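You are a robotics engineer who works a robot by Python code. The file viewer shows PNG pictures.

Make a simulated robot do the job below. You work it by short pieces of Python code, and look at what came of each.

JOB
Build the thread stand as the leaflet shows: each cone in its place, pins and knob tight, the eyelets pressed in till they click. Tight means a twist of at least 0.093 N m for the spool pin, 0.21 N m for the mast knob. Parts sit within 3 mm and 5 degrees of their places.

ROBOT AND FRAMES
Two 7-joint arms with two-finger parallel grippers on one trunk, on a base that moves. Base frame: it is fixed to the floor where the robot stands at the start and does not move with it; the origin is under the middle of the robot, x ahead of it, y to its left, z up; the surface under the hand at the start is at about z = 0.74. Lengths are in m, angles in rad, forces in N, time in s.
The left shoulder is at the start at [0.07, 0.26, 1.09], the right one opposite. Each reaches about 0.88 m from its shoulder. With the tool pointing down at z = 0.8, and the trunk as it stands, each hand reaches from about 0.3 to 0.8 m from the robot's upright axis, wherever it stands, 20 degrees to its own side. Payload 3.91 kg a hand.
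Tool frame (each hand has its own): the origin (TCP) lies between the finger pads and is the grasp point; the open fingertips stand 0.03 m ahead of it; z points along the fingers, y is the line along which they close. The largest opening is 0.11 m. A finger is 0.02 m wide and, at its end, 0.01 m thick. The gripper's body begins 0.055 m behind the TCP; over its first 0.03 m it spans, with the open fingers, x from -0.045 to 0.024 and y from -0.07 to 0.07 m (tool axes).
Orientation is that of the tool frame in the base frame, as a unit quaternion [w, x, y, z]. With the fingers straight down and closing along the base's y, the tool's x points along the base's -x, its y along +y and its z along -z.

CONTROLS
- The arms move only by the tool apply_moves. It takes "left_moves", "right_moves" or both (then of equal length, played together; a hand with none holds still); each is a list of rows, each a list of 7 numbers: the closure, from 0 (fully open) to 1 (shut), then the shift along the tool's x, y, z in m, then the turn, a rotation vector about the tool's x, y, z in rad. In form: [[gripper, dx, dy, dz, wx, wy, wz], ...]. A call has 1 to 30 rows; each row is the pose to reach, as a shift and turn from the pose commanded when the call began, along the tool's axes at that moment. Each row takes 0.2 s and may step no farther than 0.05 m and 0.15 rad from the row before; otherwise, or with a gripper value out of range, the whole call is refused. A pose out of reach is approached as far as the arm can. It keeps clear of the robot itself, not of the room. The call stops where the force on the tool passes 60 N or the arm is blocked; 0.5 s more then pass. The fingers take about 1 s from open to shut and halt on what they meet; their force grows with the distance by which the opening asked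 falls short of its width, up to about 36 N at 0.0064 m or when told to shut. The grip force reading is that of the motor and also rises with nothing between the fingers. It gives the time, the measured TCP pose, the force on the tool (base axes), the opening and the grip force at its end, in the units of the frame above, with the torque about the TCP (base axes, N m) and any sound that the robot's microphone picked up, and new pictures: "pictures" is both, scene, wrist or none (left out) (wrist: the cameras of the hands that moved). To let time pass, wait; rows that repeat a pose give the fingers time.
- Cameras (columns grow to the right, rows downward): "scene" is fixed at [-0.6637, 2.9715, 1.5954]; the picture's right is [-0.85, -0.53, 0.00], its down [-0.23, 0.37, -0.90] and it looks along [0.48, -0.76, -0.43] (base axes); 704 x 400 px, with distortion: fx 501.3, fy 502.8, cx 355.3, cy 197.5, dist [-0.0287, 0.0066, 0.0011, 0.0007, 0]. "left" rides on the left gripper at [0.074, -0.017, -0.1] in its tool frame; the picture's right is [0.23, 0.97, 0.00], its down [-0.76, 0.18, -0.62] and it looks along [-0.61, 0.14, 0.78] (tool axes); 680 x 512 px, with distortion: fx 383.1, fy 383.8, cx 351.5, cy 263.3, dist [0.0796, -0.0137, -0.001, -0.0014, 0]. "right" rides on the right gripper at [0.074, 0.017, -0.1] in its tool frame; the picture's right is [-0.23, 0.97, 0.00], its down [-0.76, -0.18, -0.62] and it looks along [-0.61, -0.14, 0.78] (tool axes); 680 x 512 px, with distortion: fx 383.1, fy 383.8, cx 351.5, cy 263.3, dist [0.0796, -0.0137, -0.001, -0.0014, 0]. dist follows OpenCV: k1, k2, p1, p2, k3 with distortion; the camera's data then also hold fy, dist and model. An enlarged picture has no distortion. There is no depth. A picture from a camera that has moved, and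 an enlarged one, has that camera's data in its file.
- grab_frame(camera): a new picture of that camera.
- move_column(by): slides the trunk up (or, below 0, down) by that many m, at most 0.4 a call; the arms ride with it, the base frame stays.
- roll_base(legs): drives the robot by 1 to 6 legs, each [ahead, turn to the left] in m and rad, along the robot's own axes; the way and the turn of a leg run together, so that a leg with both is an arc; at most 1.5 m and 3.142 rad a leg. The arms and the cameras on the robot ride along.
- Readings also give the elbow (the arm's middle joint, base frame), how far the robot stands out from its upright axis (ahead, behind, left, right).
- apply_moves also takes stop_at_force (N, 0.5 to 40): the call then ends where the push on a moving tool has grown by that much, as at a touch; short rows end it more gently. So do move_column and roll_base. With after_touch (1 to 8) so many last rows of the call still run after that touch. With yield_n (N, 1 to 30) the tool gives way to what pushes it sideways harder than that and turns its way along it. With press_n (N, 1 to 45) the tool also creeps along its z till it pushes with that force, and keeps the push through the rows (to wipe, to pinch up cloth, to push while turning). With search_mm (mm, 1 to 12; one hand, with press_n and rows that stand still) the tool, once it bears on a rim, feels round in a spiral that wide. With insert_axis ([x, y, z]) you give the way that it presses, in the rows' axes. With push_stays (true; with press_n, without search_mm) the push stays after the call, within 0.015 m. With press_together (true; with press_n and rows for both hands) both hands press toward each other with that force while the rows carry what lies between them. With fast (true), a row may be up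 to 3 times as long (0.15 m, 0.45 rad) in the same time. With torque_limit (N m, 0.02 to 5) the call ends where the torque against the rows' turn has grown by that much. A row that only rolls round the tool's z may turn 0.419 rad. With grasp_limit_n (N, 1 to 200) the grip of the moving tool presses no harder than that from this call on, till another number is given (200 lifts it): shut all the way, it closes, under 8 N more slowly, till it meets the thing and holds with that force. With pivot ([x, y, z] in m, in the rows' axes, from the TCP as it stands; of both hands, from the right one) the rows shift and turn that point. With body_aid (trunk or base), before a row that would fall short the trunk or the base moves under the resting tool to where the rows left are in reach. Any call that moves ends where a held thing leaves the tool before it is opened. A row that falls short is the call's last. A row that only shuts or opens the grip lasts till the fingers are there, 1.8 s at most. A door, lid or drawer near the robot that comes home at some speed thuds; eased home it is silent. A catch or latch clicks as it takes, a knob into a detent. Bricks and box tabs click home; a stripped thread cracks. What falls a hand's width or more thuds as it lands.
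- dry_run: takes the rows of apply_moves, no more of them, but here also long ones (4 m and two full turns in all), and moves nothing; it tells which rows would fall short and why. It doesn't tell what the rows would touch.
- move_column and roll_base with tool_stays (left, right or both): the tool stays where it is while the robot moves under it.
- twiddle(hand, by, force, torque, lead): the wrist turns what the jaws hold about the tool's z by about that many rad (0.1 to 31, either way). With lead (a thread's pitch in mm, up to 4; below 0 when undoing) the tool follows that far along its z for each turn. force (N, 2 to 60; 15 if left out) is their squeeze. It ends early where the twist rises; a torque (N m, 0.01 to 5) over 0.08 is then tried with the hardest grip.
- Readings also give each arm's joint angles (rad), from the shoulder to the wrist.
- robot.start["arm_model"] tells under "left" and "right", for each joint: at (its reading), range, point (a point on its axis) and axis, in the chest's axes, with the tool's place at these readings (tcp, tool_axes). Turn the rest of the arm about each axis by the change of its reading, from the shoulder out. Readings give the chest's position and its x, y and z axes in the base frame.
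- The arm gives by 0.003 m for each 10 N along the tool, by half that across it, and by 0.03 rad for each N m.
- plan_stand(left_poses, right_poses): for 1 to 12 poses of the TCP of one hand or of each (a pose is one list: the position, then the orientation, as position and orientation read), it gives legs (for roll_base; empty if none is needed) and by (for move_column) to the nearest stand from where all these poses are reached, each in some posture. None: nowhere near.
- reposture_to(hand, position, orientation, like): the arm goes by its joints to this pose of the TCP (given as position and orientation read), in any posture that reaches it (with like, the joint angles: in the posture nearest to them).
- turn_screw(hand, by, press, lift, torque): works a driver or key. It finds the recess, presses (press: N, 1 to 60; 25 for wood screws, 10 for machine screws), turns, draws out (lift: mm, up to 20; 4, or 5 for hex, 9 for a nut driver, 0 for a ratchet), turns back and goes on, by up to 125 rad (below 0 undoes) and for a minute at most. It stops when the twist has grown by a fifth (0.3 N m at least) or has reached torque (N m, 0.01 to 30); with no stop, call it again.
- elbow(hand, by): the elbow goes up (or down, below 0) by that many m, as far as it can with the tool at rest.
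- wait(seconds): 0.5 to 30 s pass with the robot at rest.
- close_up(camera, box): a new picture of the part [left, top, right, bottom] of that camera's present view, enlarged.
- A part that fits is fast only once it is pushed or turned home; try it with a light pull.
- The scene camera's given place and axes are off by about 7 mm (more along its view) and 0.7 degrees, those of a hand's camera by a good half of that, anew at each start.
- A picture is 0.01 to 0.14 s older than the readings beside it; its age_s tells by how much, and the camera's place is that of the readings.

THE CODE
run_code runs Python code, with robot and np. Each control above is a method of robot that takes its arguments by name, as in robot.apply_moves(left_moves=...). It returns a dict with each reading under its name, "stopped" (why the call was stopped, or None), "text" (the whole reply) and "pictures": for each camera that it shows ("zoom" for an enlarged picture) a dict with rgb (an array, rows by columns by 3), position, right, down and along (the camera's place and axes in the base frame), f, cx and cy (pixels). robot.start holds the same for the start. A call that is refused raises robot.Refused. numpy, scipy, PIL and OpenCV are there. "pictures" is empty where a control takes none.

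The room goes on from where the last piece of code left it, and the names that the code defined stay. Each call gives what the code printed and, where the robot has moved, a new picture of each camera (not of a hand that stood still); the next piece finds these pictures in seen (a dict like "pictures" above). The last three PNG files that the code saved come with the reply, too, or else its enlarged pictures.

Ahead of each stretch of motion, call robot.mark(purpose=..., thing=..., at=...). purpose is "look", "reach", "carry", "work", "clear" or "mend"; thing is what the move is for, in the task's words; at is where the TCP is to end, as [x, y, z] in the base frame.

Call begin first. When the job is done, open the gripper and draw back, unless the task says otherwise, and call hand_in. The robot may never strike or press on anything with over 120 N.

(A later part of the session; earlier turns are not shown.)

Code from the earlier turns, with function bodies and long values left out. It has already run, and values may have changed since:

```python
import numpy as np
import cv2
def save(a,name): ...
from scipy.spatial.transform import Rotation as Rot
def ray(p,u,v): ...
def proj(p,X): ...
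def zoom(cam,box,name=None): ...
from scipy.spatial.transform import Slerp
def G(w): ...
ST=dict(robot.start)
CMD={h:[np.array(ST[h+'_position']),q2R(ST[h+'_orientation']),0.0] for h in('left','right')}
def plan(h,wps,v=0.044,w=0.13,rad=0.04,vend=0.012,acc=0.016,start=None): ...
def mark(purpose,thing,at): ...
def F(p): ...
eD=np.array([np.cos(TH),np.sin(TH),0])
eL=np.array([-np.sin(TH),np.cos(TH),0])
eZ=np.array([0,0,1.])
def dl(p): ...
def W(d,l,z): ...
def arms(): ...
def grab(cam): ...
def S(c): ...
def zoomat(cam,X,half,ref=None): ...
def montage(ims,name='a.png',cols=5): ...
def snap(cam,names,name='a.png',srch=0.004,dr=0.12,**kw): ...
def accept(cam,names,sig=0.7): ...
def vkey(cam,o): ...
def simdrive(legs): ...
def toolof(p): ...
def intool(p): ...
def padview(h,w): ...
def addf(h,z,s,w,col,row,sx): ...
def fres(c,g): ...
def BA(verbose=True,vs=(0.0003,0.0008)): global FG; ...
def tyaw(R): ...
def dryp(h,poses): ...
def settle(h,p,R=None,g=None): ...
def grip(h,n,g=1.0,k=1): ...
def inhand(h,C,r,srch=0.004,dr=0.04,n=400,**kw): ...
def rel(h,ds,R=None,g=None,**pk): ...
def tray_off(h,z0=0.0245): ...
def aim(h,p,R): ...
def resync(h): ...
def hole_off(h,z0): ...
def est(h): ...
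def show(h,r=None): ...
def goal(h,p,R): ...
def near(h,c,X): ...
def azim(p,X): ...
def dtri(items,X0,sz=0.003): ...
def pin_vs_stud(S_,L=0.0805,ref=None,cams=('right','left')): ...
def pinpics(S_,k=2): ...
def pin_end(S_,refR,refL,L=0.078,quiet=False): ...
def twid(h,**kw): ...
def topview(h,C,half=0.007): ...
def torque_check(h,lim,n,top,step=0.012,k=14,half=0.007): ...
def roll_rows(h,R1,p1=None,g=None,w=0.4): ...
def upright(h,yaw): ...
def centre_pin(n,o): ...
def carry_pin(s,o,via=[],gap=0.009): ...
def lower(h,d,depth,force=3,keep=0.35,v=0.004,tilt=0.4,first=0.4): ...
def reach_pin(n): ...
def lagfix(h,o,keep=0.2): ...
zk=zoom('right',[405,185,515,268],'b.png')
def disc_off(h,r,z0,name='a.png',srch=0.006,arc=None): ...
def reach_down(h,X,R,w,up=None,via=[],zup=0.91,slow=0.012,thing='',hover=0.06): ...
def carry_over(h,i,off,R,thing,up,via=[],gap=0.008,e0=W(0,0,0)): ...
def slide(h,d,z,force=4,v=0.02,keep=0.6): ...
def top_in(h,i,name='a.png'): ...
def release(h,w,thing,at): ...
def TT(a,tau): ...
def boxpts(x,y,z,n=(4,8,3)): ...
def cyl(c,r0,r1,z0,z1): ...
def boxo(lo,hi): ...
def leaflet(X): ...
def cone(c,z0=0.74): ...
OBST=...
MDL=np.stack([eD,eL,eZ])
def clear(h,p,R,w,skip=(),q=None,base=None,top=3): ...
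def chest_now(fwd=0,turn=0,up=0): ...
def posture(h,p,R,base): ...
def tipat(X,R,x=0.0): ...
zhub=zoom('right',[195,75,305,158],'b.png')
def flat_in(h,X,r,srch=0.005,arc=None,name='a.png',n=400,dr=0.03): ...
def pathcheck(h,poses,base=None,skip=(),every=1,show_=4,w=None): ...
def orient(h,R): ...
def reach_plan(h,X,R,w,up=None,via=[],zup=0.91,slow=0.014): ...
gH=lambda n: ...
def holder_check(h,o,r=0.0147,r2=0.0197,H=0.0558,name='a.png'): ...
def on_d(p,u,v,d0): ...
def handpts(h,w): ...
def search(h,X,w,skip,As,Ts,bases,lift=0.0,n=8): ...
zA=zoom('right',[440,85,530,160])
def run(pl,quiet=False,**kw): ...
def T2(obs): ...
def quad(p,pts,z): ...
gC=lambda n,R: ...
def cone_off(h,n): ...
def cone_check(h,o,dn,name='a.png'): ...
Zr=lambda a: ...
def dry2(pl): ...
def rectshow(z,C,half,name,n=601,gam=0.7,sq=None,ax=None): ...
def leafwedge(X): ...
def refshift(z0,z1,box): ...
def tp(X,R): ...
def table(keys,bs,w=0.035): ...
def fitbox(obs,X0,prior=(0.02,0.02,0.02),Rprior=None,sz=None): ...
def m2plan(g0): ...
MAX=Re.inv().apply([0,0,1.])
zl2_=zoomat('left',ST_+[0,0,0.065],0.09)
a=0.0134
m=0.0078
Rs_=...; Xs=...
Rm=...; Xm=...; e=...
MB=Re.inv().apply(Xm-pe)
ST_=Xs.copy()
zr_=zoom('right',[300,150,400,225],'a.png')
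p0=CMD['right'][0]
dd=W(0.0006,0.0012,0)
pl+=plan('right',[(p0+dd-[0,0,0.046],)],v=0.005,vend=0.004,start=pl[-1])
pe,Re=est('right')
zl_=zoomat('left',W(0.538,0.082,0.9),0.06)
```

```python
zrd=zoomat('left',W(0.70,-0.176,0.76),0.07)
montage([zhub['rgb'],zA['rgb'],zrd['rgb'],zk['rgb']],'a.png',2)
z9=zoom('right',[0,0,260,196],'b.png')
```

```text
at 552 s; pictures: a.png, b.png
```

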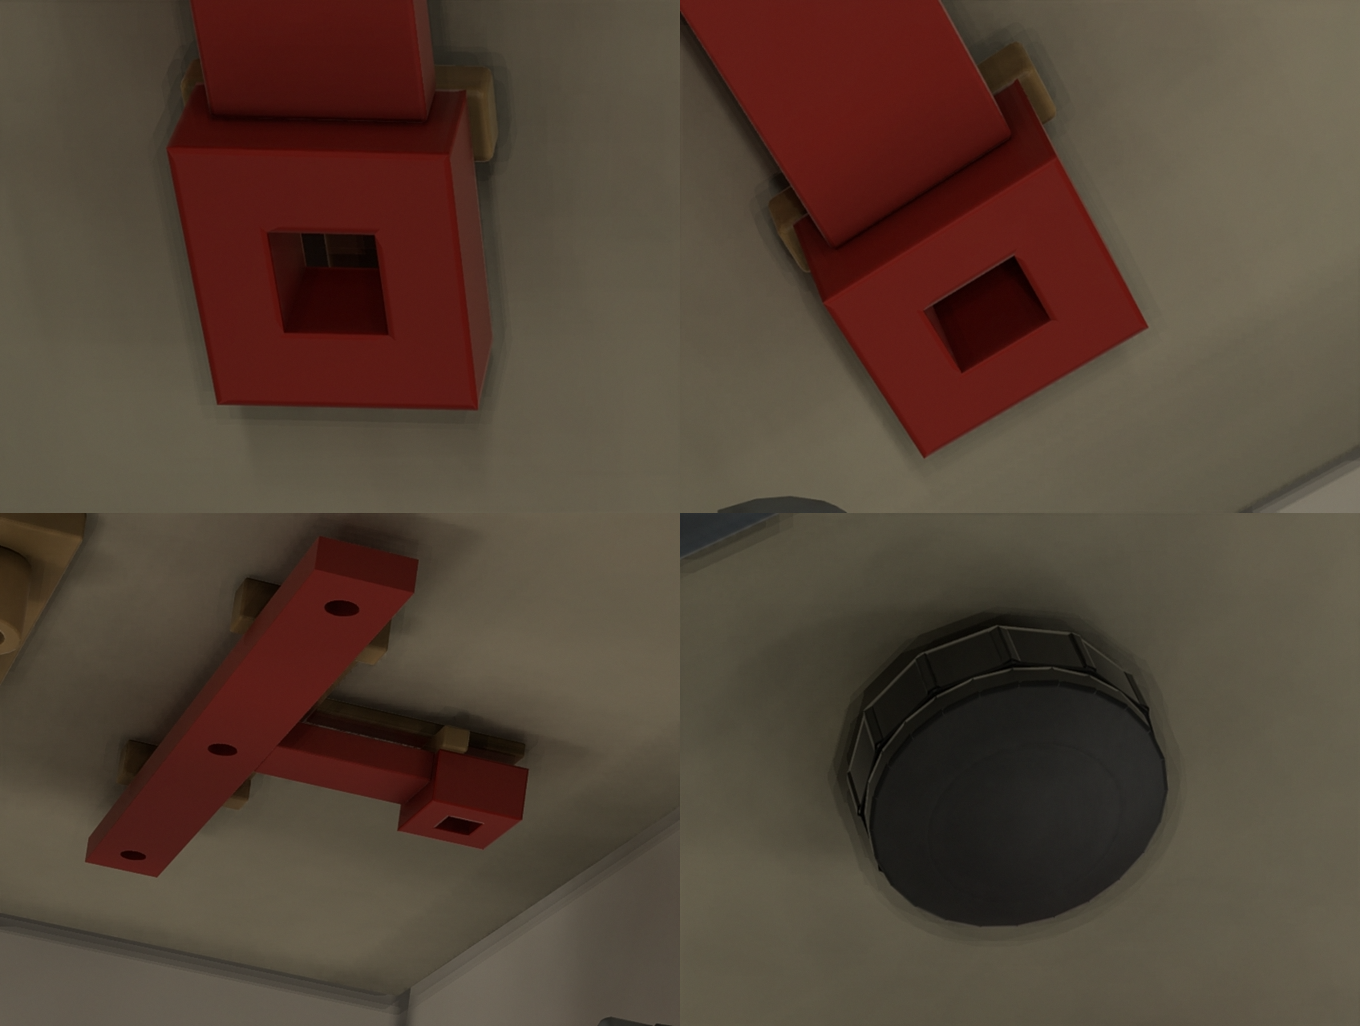

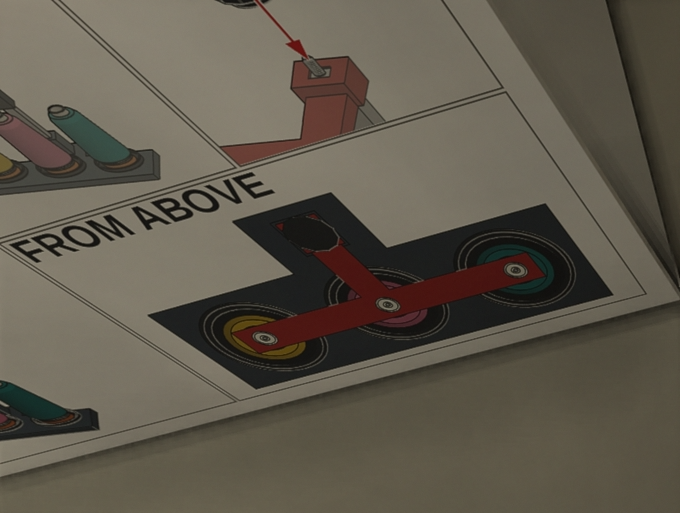

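```python
OBST['mast2']=boxo((0.529,0.073,0.93),(0.547,0.091,1.001)); OBST['stud']=boxo((0.531,0.075,1.0),(0.545,0.089,1.029))
keys={}
for t in (-12,-16,-20,-24):
    keys['arm pk %d'%t]=('right',W(0.70,-0.1762,0.757),TT(179.7,t),('redarm','hub','table'))
    keys['arm pl %d'%t]=('right',W(0.498,0.082,1.006),TT(179.7,t),())
    keys['arm hv %d'%t]=('right',W(0.498,0.082,1.045),TT(179.7,t),())
table(keys,[(0,0,0)],0.045)
RA=TT(179.7,-20); XA=W(0.700,-0.1762,0.757); PA=tp(XA,RA)
p0,R0_,g=CMD['right']
pl=plan('right',[(p0+W(0.02,0,0.035),None,G(0.042)),(W(0.60,0.06,1.045),),(W(0.68,-0.14,0.93),orient('right',RA),G(0.046)),(PA+[0,0,0.07],)],rad=0.04,start=(p0,R0_,G(0.042)))
print(len(pl)); pathcheck('right',pl); dryp('right',pl)
print([clear('right',p,R,0.11*(1-g),top=1)[0] for p,R,g in pl])
```

```text
(0, 0, 0)         
arm pk -12       -0.53 52 back/cam 
arm pl -12       0.40 23 mast/fin  
arm hv -12       0.40 27 stud/fin  
arm pk -16       0.21 62 back/cam  
arm pl -16       0.39 22 mast/fin  
arm hv -16       0.40 26 stud/fin  
arm pk -20       0.46 72 back/cam  
arm pl -20       0.38 22 mast/fin  
arm hv -20       0.40 26 stud/fin  
arm pk -24       0.63 83 back/cam  
arm pl -24       0.37 22 mast/fin  
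arm hv -24       0.39 26 stud/fin  
13
right min joint margin 0.38 [(10, 'mast2', 'finger', [0.54, 0.08, 1.02]), (12, 'stud', 'finger', [0.54, 0.08, 1.02]), (44, 'hub', 'finger', [0.69, -0.18, 0.84]), (52, 'mast', 'finger', [0.54, 0.08, 1.02])]
right every row is in reach
[(10, 'mast2', 'finger'), (13, 'stud', 'finger'), (42, 'stud', 'finger'), (32, 'stud', 'body'), (45, 'stud', 'body'), (68, 'stud', 'body'), (98, 'stud', 'body'), (99, 'back', 'cam'), (85, 'back', 'cam'), (79, 'back', 'cam'), (68, 'hub', 'finger'), (52, 'hub', 'finger'), (44, 'hub', 'finger')]
at 552 s; pictures: scene
```

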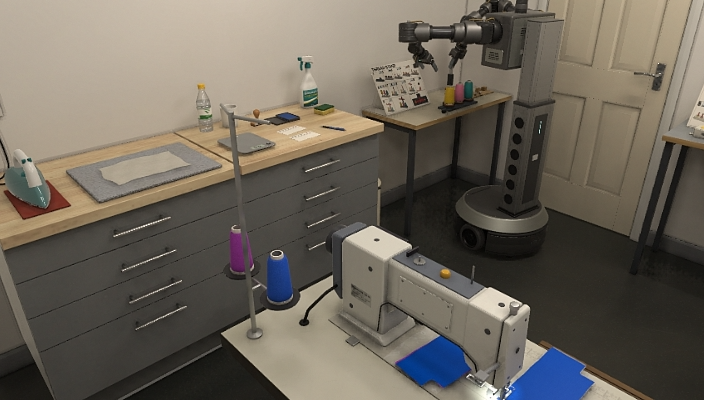

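```python
def dense(pl,start,k=4):
    out=[]; prev=start
    for q in pl:
        s=Slerp([0,1],Rot.concatenate([prev[1],q[1]]))
        for i in range(1,k+1): t=i/k; out.append((prev[0]*(1-t)+q[0]*t,s(t),prev[2]*(1-t)+q[2]*t))
        prev=q
    return out
pl=plan('right',[(p0+W(0.02,0,0.035),None,G(0.042)),(W(0.60,0.072,1.05),),(W(0.68,-0.14,0.93),orient('right',RA),G(0.046)),(PA+[0,0,0.07],)],rad=0.04,start=(p0,R0_,G(0.042)))
c=min(clear('right',p,R,0.11*(1-g),top=1)[0] for p,R,g in dense(pl,(p0,R0_,G(0.042)))); print(c); assert c[0]>=9
release('right',0.042,'upper mast',p0+W(0.02,0,0.035))
C=W(0.538,0.082,1.001); zT=zoomat('right',C,0.018); rectshow(zT,C,0.018,'a.png',sq=0.016)
mark('reach','red arm',PA+[0,0,0.07])
r=run({'right':pl}); arms()
C=W(0.72,-0.176,0.762); zA2=zoomat('right',C,0.05); rectshow(zA2,C,0.045,'b.png')
zA3=zoomat('right',W(0.74,-0.176,0.769),0.022); rectshow(zA3,W(0.74,-0.176,0.769),0.02,'c.png',sq=0.028);
```

```text
(10, 'mast2', 'finger')
right t=555.3 dl [ 0.6938 -0.1757  0.8428] tyaw 180.13 zax [0.3317 0.0001] cmd-est [ 0.1 -0.5  1.1] F [0.8, -0.7, 0.2] M [-0.02, 0.0, 0.0] w 0.0465 gf 0.1
left q [1.627, 1.11, -1.803, 2.053, -0.688, 0.279, 1.178] elbow dl [0.3717 0.7111 1.251 ] tcp dl [0.5238 0.3389 1.0176]
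right q [1.494, 0.237, -2.218, 0.88, -0.705, 0.136, -0.894] elbow dl [ 0.3998 -0.2169  1.2026] tcp dl [ 0.6951 -0.1735  0.8429]
chest [0.057, 0.1649, 1.2491] base [0.0579, 0.1636, -0.407] out [0.784, 0.284, 0.659, 0.408]
at 555 s; pictures: scene, right, a.png, b.png, c.png
```

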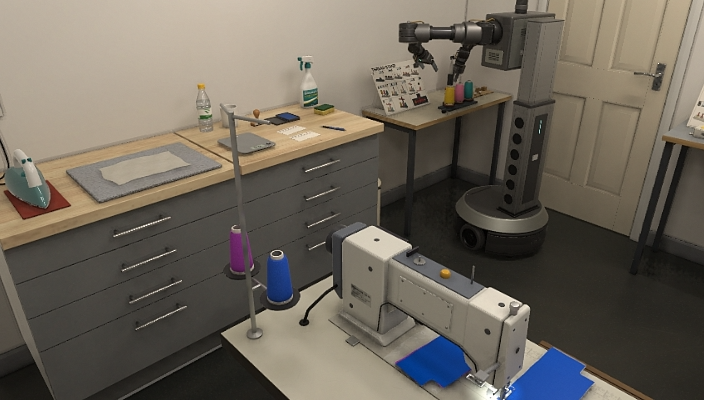

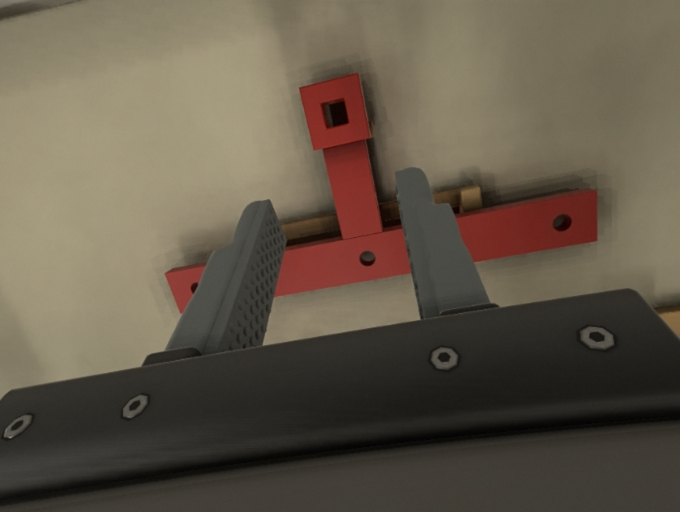

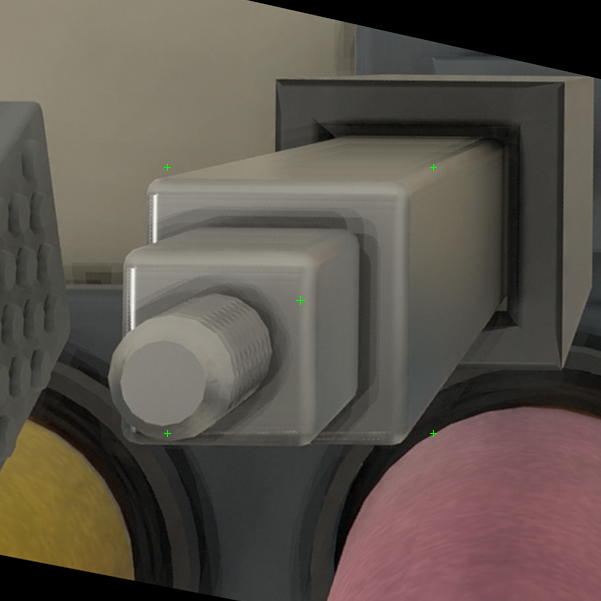

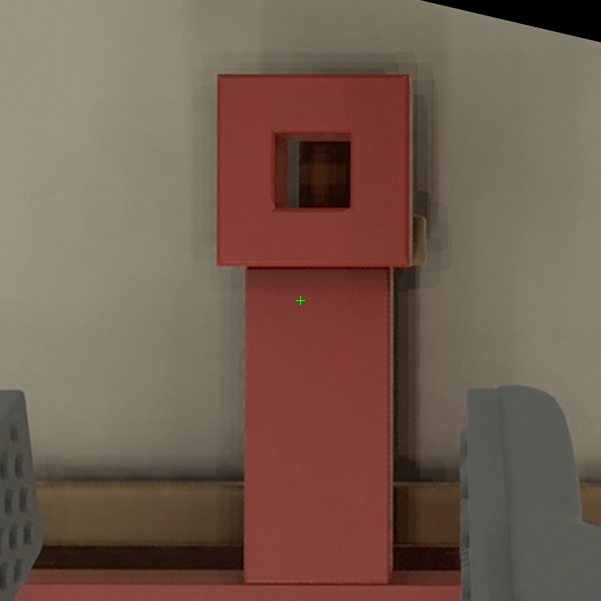

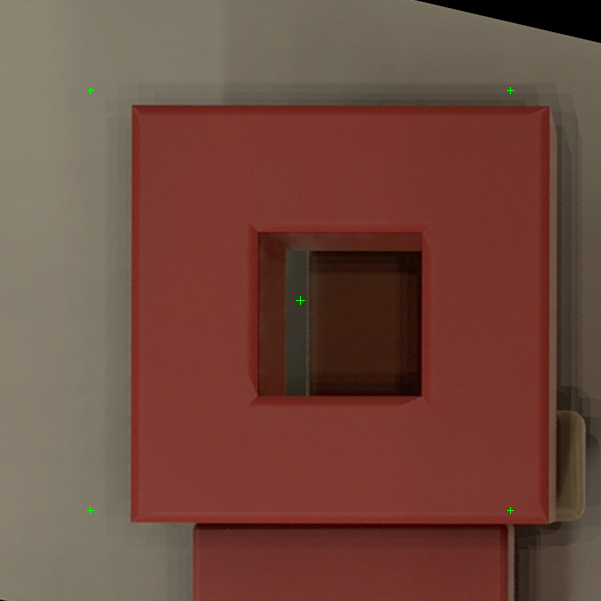

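```python
HUB=W(0.7391,-0.1787,0.769)
RA=TT(179.8,-20); XA=W(0.7035,-0.1787,0.7575); PA=tp(XA,RA); print('lowest tip z',(PA+RA.apply([-0.01,0,0.03]))[2])
pe=est('right')[0]; p0=CMD['right'][0]; lag=p0-pe
tg=PA+lag*[0.6,0.6,0.6]
mark('reach','red arm',PA)
pl=plan('right',[(tg+[0,0,0.03],orient('right',RA),G(0.04)),(tg,)],v=0.012,rad=0.01,vend=0.005)
r=run({'right':pl},stop_at_force=5)
e=est('right')[0]-PA; print('err',dl(e)*1000)
C=W(0.72,-0.1787,0.762); zA4=zoomat('right',C,0.05); rectshow(zA4,C,0.045,'b.png');
```

```text
lowest tip z 0.7428034871173124
right t=558.6 dl [ 0.6965 -0.1774  0.7738] tyaw 179.55 zax [ 0.3434 -0.0035] cmd-est [ 0.9 -1.5  1.3] F [0.0, 0.2, 0.6] M [-0.03, 0.01, -0.03] w 0.0406 gf 0.1
err [-0.8363  1.2294 -0.599 ]
at 559 s; pictures: scene, right, b.png
```

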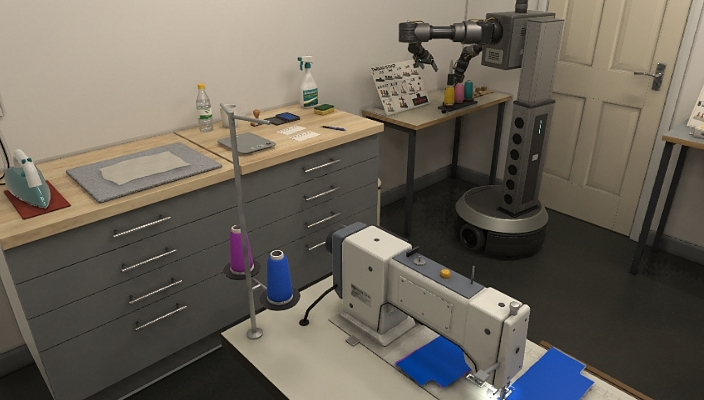

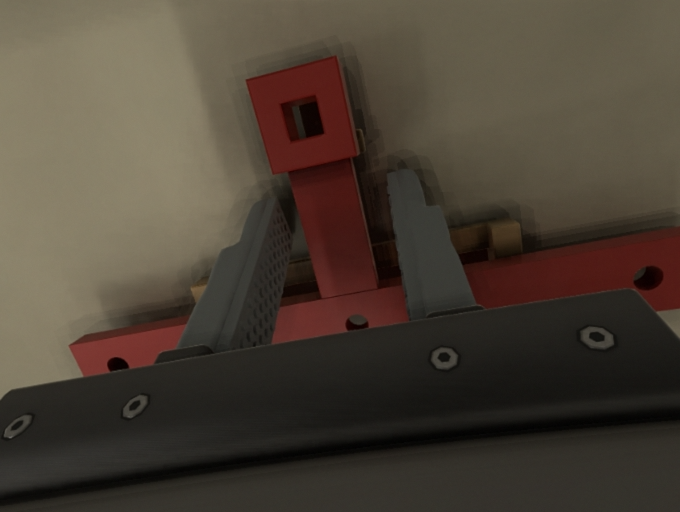

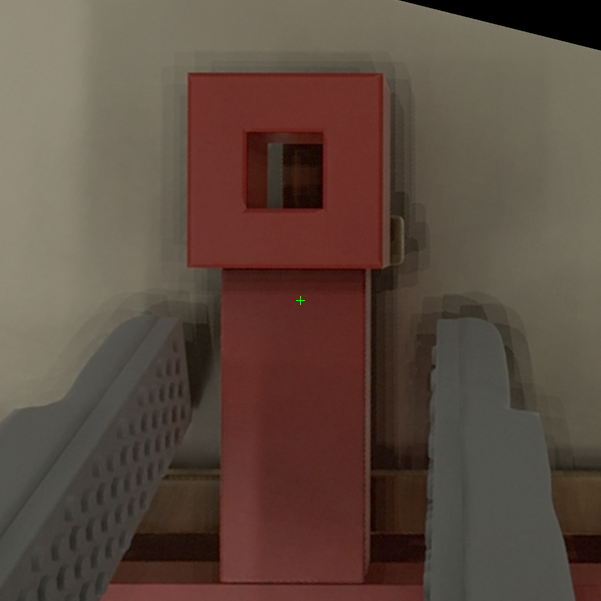

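```python
grip('right',200)
pe,Re=est('right'); zA5=zoomat('right',HUB,0.024); rectshow(zA5,HUB,0.02,'b.png',sq=0.028)
AH=Re.inv().apply(W(0.7391,-0.1777,0.769)-pe); AAX=Re.inv().apply([0,0,1.]); print(AH,AAX)
TEN=W(0.5373,0.0833,1.001)
hov=TEN+[0,0,0.017+0.027+0.012]-RA.apply(AH); print(dl(hov))
p0,R0_,g=CMD['right']
for k in('redarm','hub'): OBST.pop(k,None)
APT=np.array([Re.inv().apply(W(d,l,0.751)-pe) for d,l in [(0.652,y) for y in np.linspace(-0.295,-0.06,25)]+[(0.678,y) for y in np.linspace(-0.295,-0.06,25)]+[(x,y) for x in (0.70,0.725,0.754) for y in(-0.192,-0.178,-0.164)]])
pl=plan('right',[(p0+[0,0,0.02],)],v=0.014,vend=0.04)
pl+=plan('right',[(p0+W(-0.01,0,0.07),),(W(0.55,-0.10,hov[2]+0.008),orient('right',RA)),(hov+W(0,-0.04,0.008),),(hov,)],rad=0.07,start=pl[-1])
print(len(pl)); c=pathcheck('right',pl[2:],w=0.022); ok=dryp('right',pl)
cc=[round(min(f((p+R.apply(APT))@MDL.T).min() for n,f in OBST.items() if n not in('table',))*1000) for p,R,g in dense(pl,CMD['right'],2)]; print(cc)
if ok and c>15 and min(cc)>=9 and abs(ST['right_gripper_width']-0.021)<0.002:
    mark('carry','red arm',hov); r=run({'right':pl}); arms()
    pe,Re=est('right'); print('off',dl(TEN-(pe+Re.apply(AH)))*1000,dl(Re.apply(AAX)))
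```

```text
right t=559.3 dl [ 0.6968 -0.1786  0.7736] tyaw 179.49 zax [ 0.3422 -0.003 ] cmd-est [ 0.6 -0.4  1.5] F [-0.5, 0.3, -0.3] M [0.02, -0.01, -0.01] w 0.0211 gf 36.0
[ 0.0382 -0.0013  0.0187] [ 0.3422 -0.0001 -0.9396]
[0.495  0.0822 1.0616]
16
right min joint margin 0.40 [(18, 'stud', 'finger', [0.5, 0.08, 1.06]), (39, 'mast2', 'finger', [0.5, 0.08, 1.06]), (45, 'table', 'finger', [0.69, -0.18, 0.82]), (73, 'back', 'cam', [0.69, -0.18, 0.82])]
right every row is in reach
[72, 72, 72, 72, 74, 77, 82, 87, 98, 108, 118, 107, 101, 92, 86, 82, 75, 68, 57, 45, 30, 27, 32, 39, 45, 40, 28, 19, 16, 14, 13, 12]
right t=563.1 dl [0.4945 0.0823 1.0612] tyaw 179.98 zax [0.3455 0.0035] cmd-est [ 0.6 -0.1  0.3] F [0.0, 0.0, -1.8] M [0.03, -0.02, -0.01] w 0.0211 gf 35.7
left q [1.618, 1.108, -1.806, 2.047, -0.681, 0.274, 1.171] elbow dl [0.3728 0.7092 1.2562] tcp dl [0.5238 0.339  1.0176]
right q [1.986, 0.038, -1.881, 1.965, -1.203, -0.075, 0.185] elbow dl [ 0.3928 -0.1335  1.3965] tcp dl [0.4943 0.0816 1.0608]
chest [0.0566, 0.1663, 1.2538] base [0.0579, 0.1636, -0.407] out [0.544, 0.284, 0.659, 0.326]
off [  0.5435  -0.2458 -55.8261] [-0.0035 -0.0038  1.    ]
at 563 s; pictures: scene, right, b.png
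```

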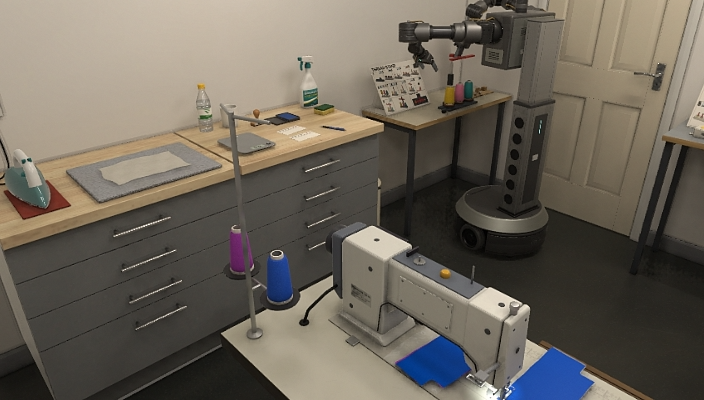

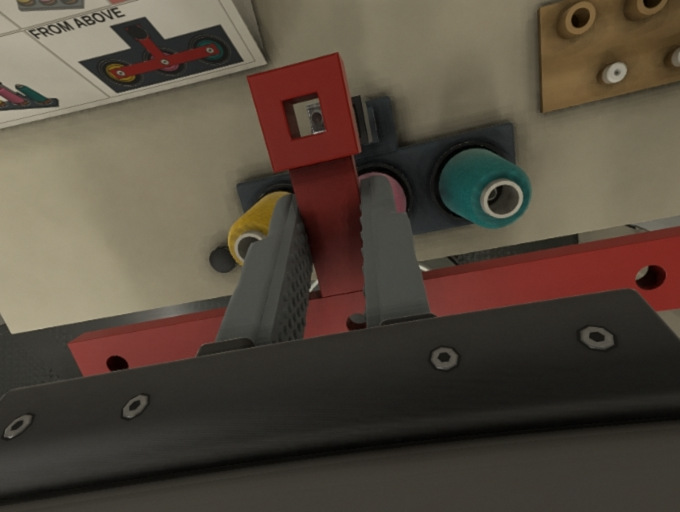

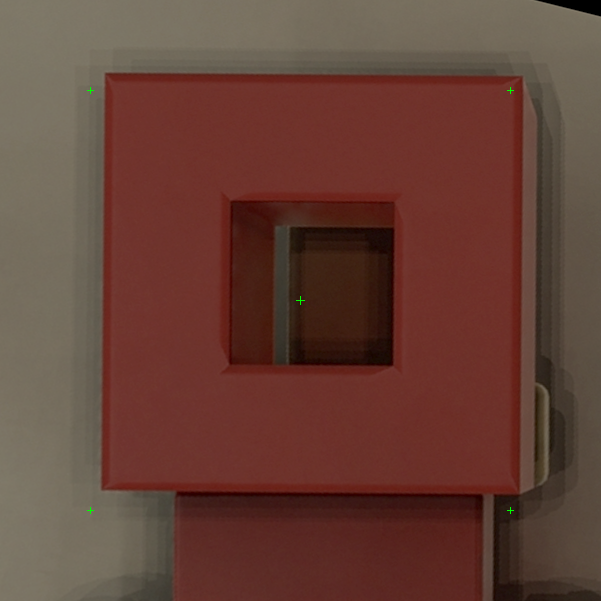

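```python
pe,Re=est('right'); Hc=pe+Re.apply(AH)
zh=zoomat('right',Hc,0.022)
a1=rectshow(zh,Hc,0.016,None,sq=0.028); a2=rectshow(zh,TEN+[0,0,0.027],0.012,None,sq=0.008); montage([a1,a2],'a.png'); print(dl(Hc))
zl_=zoomat('left',TEN+[0,0,0.012],0.045); 
if zl_ is not None: save(zl_['rgb'],'b.png')
save(grab('left')['rgb'],'c.png')
```

```text
[0.5368 0.0835 1.0568]
at 563 s; pictures: a.png, b.png, c.png
```

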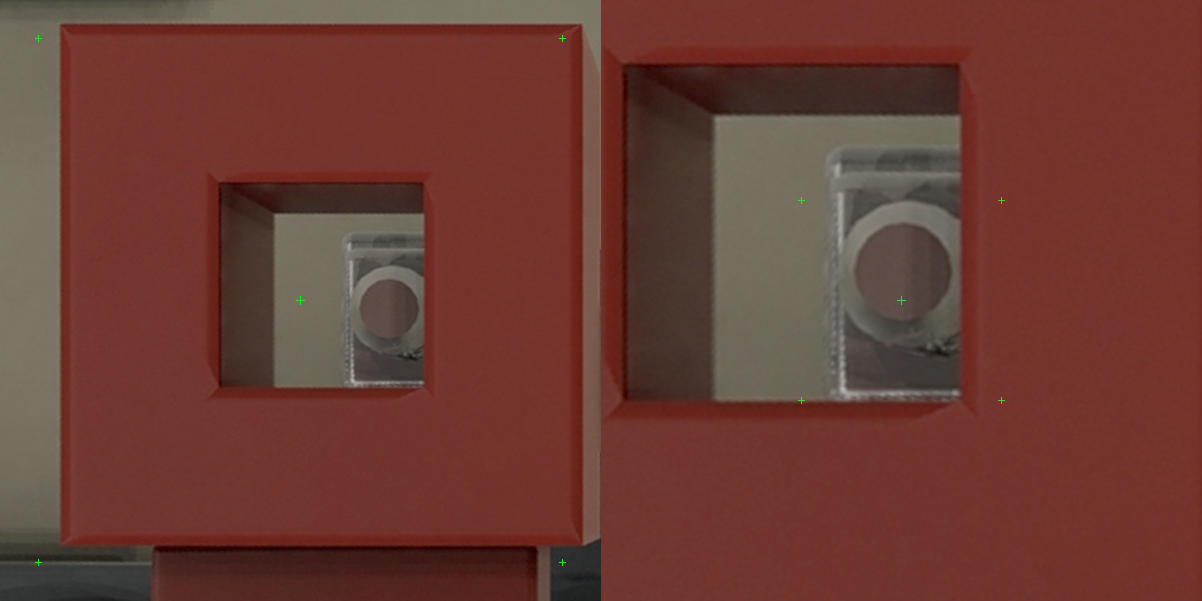

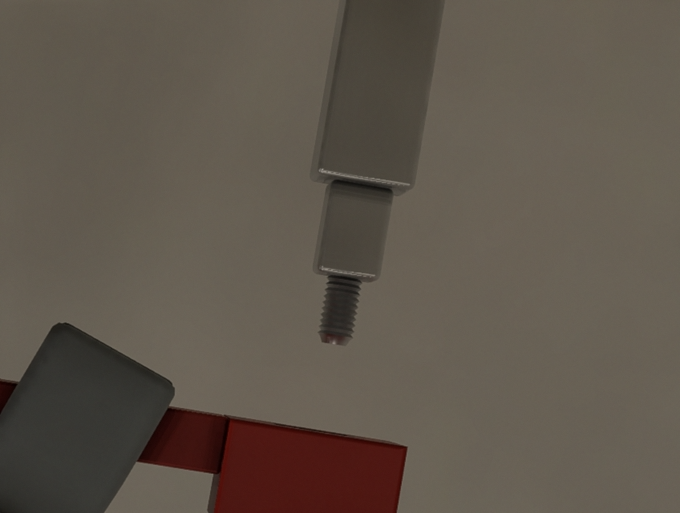

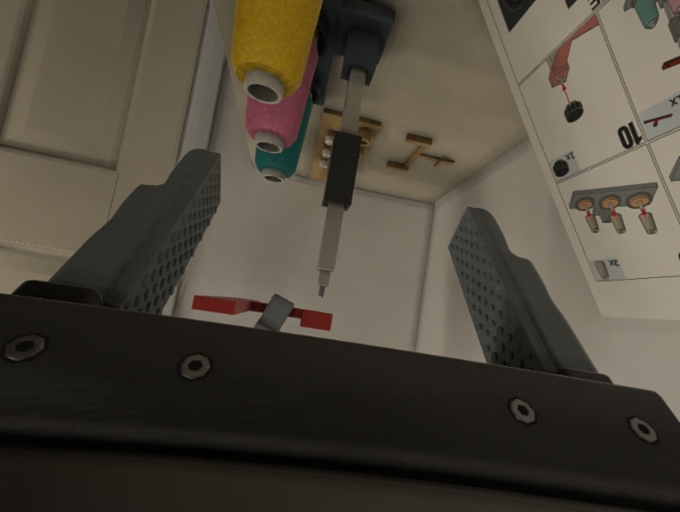

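```python
def onl(p,u,v,l):
    o,d=ray(F(p),u,v); return dl(o+d*((l-o@eL)/(d@eL)))
print('stud top',onl(zl_,335,344,0.0833),'tenon',onl(zl_,346,277,0.0885),'shoulder',onl(zl_,362,181,0.0913),'hub bottom',onl(zl_,318,432,0.0964))
AH=Re.inv().apply(W(0.5376,0.0824,Hc[2])-pe); TEN=W(0.5385,0.0833,1.001)
r=lower('right',TEN-(pe+Re.apply(AH)),0.020,force=4,keep=0.7,v=0.006,tilt=0)
pe,Re=est('right'); Hc=pe+Re.apply(AH); print('off',dl(TEN-Hc)*1000,dl(Re.apply(AAX)))
zh=zoomat('right',Hc,0.016)
a1=rectshow(zh,Hc,0.012,None,sq=0.0109); a2=rectshow(zh,TEN+[0,0,0.027],0.012,None,sq=0.006); montage([a1,a2],'a.png')
zl_=zoomat('left',TEN+[0,0,0.012],0.03); save(zl_['rgb'],'b.png')
```

```text
stud top [0.539  0.0833 1.0268] tenon [0.5385 0.0885 1.0161] shoulder [0.5382 0.0913 1.0007] hub bottom [0.5376 0.0964 1.041 ]
right t=564.4 dl [0.4961 0.0827 1.0411] tyaw 180.01 zax [0.3456 0.0044] cmd-est [-0.3  0.4  0.5] F [0.0, -0.7, -1.5] M [0.0, -0.01, -0.01] w 0.0211 gf 35.7
went [  1.6   0.4 -20.1]
off [ -0.7158   0.4469 -35.6941] [-0.0036 -0.0045  1.    ]
at 564 s; pictures: scene, right, a.png, b.png
```

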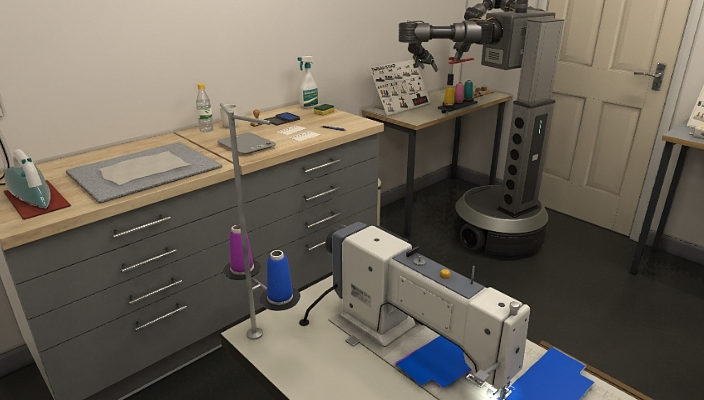

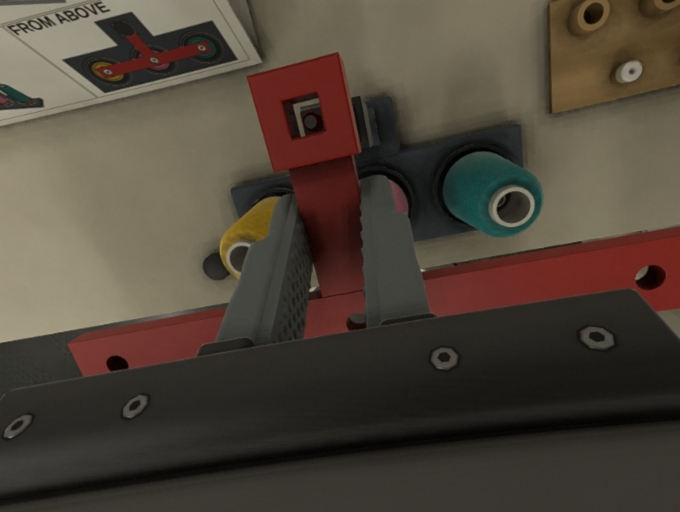

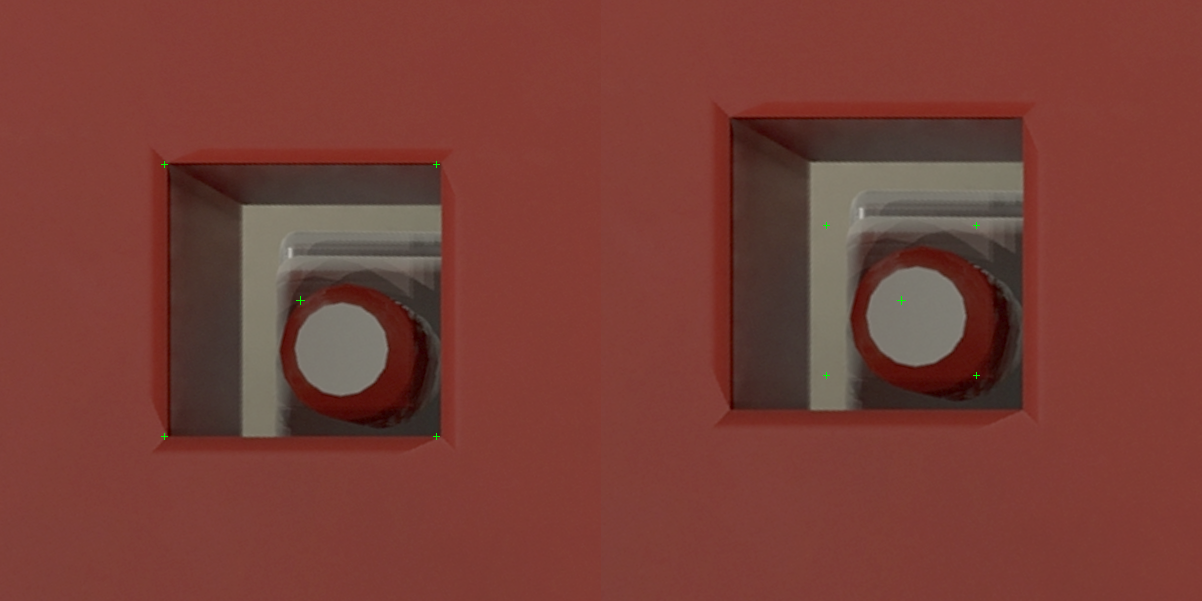

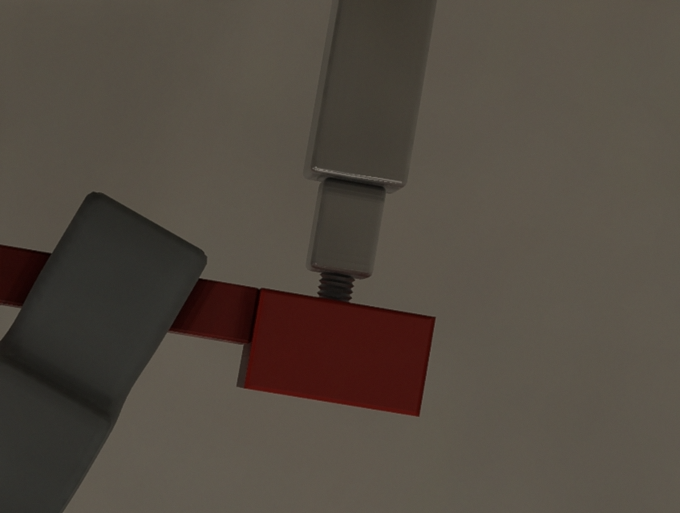

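```python
p0=CMD['right'][0]; dd=W(-0.0012,0.0001,0)
pl=plan('right',[(p0+dd-[0,0,0.0025],),(p0+dd-[0,0,0.009],)],v=0.003,vend=0.004,rad=0.001); pl+=plan('right',[(p0+dd-[0,0,0.028],)],v=0.004,vend=0.004,start=pl[-1])
r=run({'right':pl},stop_at_force=7)
pe,Re=est('right'); Hc=pe+Re.apply(AH); print('off',dl(TEN-Hc)*1000,dl(Re.apply(AAX)))
zh=zoomat('right',Hc,0.018); rectshow(zh,Hc,0.016,'a.png',sq=0.0109)
zl_=zoomat('left',TEN+[0,0,0.012],0.03); save(zl_['rgb'],'b.png')
```

```text
right t=566.8 dl [0.4945 0.0836 1.0216] tyaw 179.99 zax [0.3537 0.004 ] cmd-est [ 0.  -0.4  0. ] F [-0.5, 0.2, 0.4] M [-0.04, -0.07, -0.03] w 0.0211 gf 35.8
    stopped in row 9 (right hand): the force on the tool changed by as much as was asked; the commanded pose now lies on the row's line, as far along as the tool got
off [  0.782   -0.4615 -16.5365] [-0.0122 -0.0043  0.9999]
at 567 s; pictures: scene, right, a.png, b.png
```

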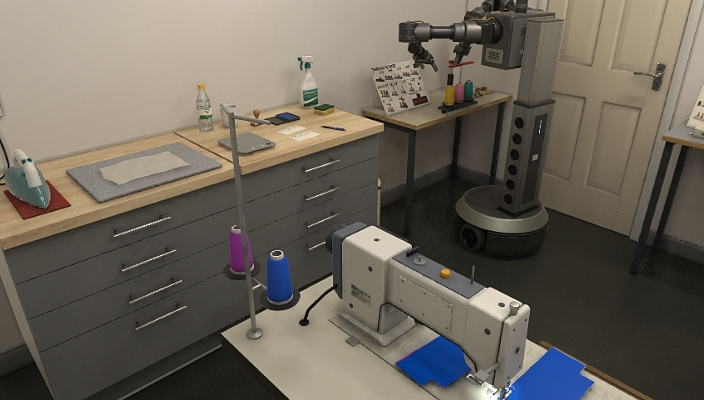

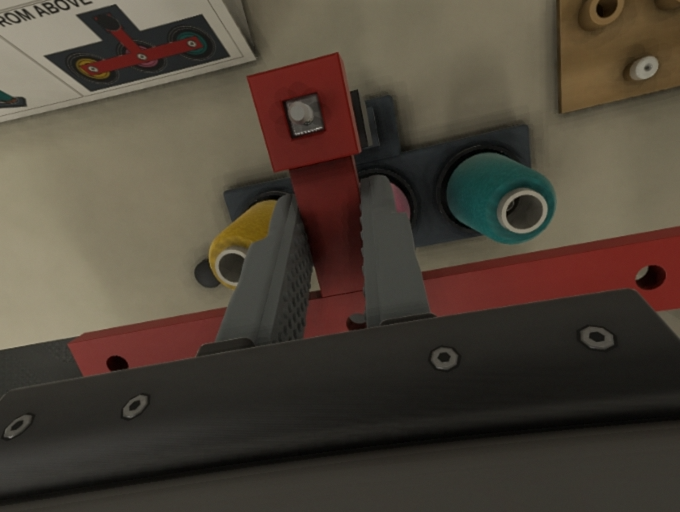

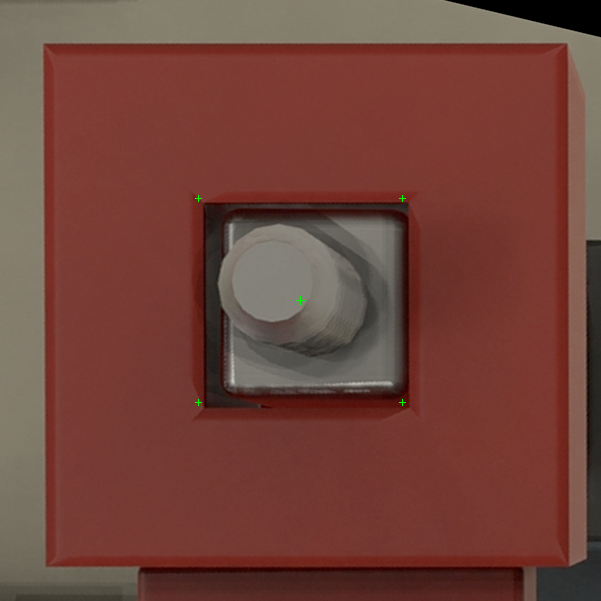

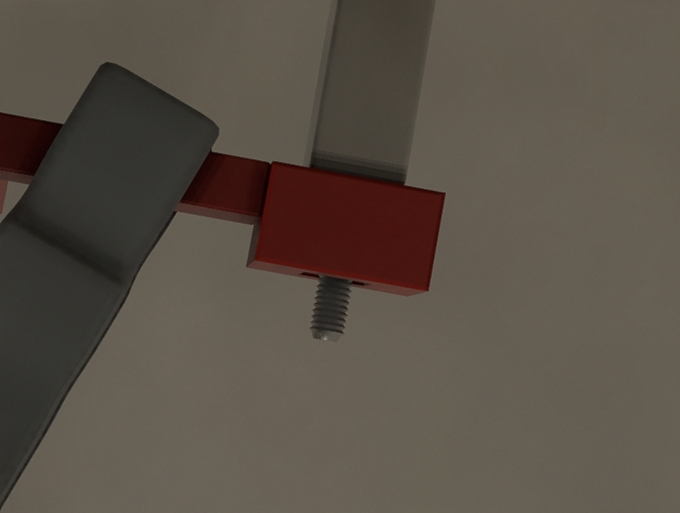

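```python
OBST['bar']=boxo((0.447,-0.036,0.995),(0.478,0.201,1.012)); OBST['stem']=boxo((0.47,0.071,0.997),(0.525,0.095,1.012)); OBST['hub']=boxo((0.522,0.068,1.0),(0.553,0.098,1.018))
p0,R0_,g=CMD['right']
release('right',0.04,'red arm',p0+[0,0,0.06]); show('right')
zl2_=zoomat('left',W(0.50,0.1,1.005),0.075); save(zl2_['rgb'],'b.png')
zh=zoomat('right',Hc,0.018); rectshow(zh,W(0.5375,0.0835,1.017),0.016,'a.png',sq=0.028)
KN=W(0.4295,0.272,0.755)
for a in (-50,-60,-70,-80,-90):
    R=TT(a,0); B=chest_now(); p=tp(KN,R); q,m=posture('left',p,R,B); print(a,round(m,2),clear('left',p,R,0.05,('table',),q,B,3))
for a in (-10,-30,-50,-70,-90,-110,-130,-150):
    R=TT(a,0); B=chest_now(); p=tp(W(0.538,0.083,1.03),R); q,m=posture('left',p,R,B); print('place',a,round(m,2),np.round(q,2))
```

```text
right t=567.5 dl [0.4953 0.0839 1.0206] tyaw 180.00 zax [0.3416 0.003 ] cmd-est [-0.8 -0.7  1. ] F [-0.4, -0.1, 0.3] M [-0.01, 0.01, 0.01] w 0.0401 gf 0.1
-50 0.39 [(15, 'yel1', 'body'), (18, 'bar', 'j5'), (38, 'pin1', 'body')]
-60 0.39 [(17, 'bar', 'j5'), (19, 'yel1', 'body'), (42, 'pin1', 'body')]
-70 0.41 [(17, 'bar', 'j5'), (20, 'yel1', 'body'), (44, 'pin1', 'body')]
-80 0.41 [(18, 'bar', 'j5'), (18, 'yel1', 'body'), (42, 'pin1', 'body')]
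-90 0.4 [(14, 'yel1', 'body'), (18, 'bar', 'j5'), (37, 'pin1', 'body')]
place -10 0.06 [ 2.16 -0.19 -2.39  1.54 -0.64  0.6  -2.94]
place -30 0.25 [ 1.96 -0.07 -2.02  1.46 -1.14  0.44  2.75]
place -50 0.32 [ 1.98 -0.08 -2.06  1.47 -1.09  0.46  2.43]
place -70 0.32 [ 1.98 -0.08 -2.05  1.47 -1.1   0.45  2.08]
place -90 0.32 [ 1.97 -0.08 -2.05  1.46 -1.1   0.45  1.72]
place -110 0.32 [ 1.99 -0.09 -2.07  1.47 -1.08  0.46  1.39]
place -130 0.32 [ 1.99 -0.09 -2.07  1.47 -1.08  0.46  1.04]
place -150 0.32 [ 1.99 -0.09 -2.07  1.47 -1.08  0.46  0.69]
at 568 s; pictures: scene, right, b.png, a.png
```

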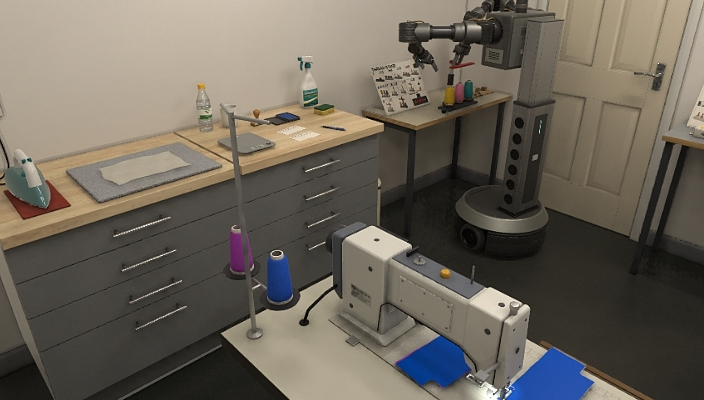

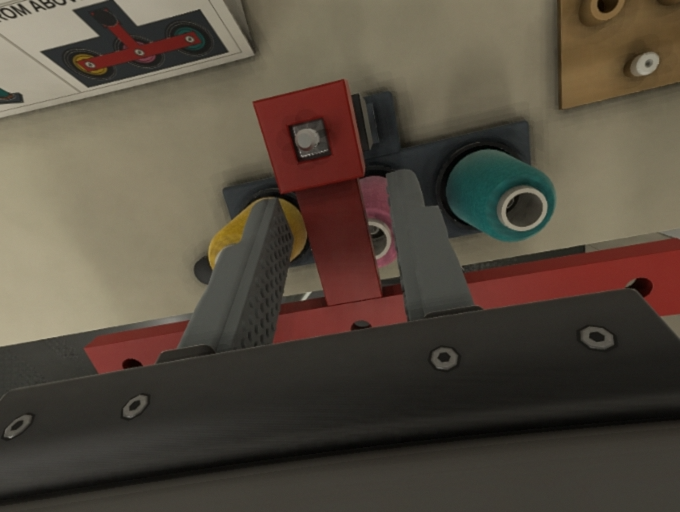

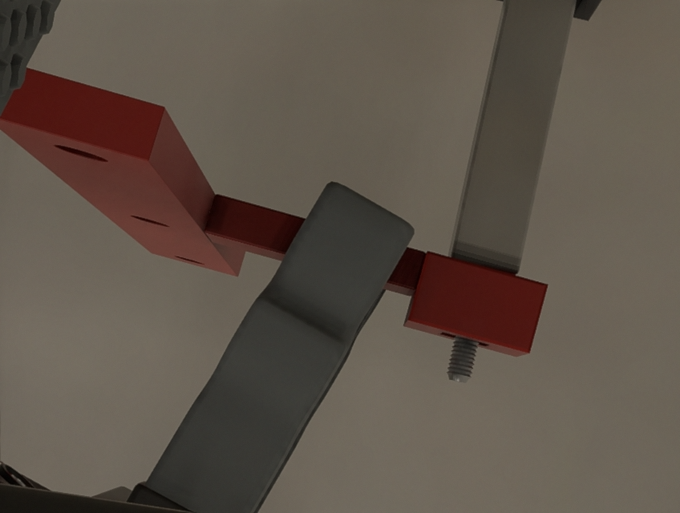

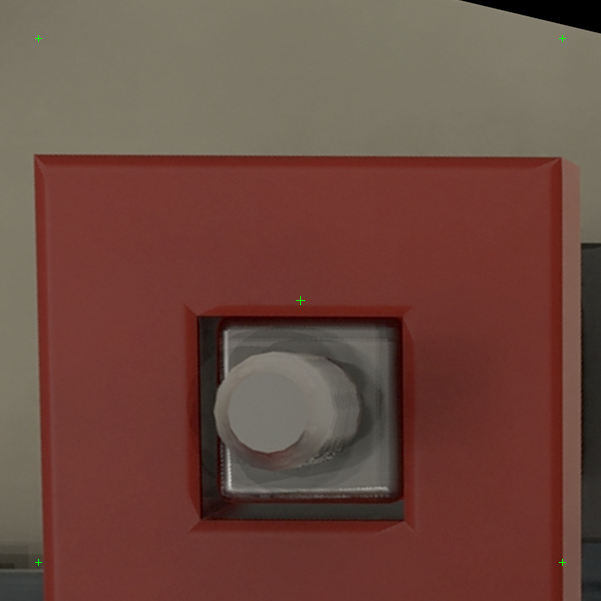

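```python
def side(cam,C,half,name=None,n=801,ax=None,gam=0.6):
    z=zoomat(cam,C,half*1.3); return rectshow(z,C,half,name,n,gam,None,ax or (eZ,-eD))
zz1=grab('left')
def rect2(z,C,hu,hv,U,V,k,gam=0.6):
    us=np.arange(-hu,hu+1e-9,1/k); vs=np.arange(hv,-hv-1e-9,-1/k); UU,VV=np.meshgrid(us,vs)
    P=C+UU[...,None]*U+VV[...,None]*V; uv=proj(F(z),P.reshape(-1,3)).reshape(len(vs),len(us),2).astype(np.float32)
    im=cv2.remap(z['rgb'],uv[...,0],uv[...,1],cv2.INTER_CUBIC); return np.clip(255*(im/255.)**gam,0,255).astype(np.uint8).copy()
ims=[]
for zc,l in [(0.82,0.091),(0.90,0.096),(0.985,0.091)]:
    C=W(0.5383,l,zc); uv=proj(F(zz1),C); z=zoom('left',[uv[0]-75,uv[1]-56,uv[0]+75,uv[1]+56])
    im=rect2(z,C,0.025,0.045,eD,eZ,10000)
    for x in (-0.0134,-0.008,0.008,0.0134): cv2.line(im,(int(round(250+x*1e4)),0),(int(round(250+x*1e4)),900),(0,255,0),1) if (abs(x)>0.01)==(zc==0.90) else None
    ims.append(im)
montage(ims,'a.png')
print('hub corners',[onl(zl2_,u,v,0.0975) for u,v in [(427,252),(547,284),(529,352),(409,320)]])
print('bar end',[onl(zl2_,u,v,0.199) for u,v in [(164,108),(149,160),(27,69),(2,118)]])
```

```text
hub corners [array([0.5193, 0.0975, 1.0004]), array([0.5468, 0.0975, 1.0028]), array([0.5453, 0.0975, 1.0184]), array([0.518 , 0.0975, 1.0159])]
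bar end [array([0.4721, 0.199 , 0.9957]), array([0.4714, 0.199 , 1.0042]), array([0.4508, 0.199 , 0.9936]), array([0.4487, 0.199 , 1.0018])]
at 568 s; pictures: a.png
```

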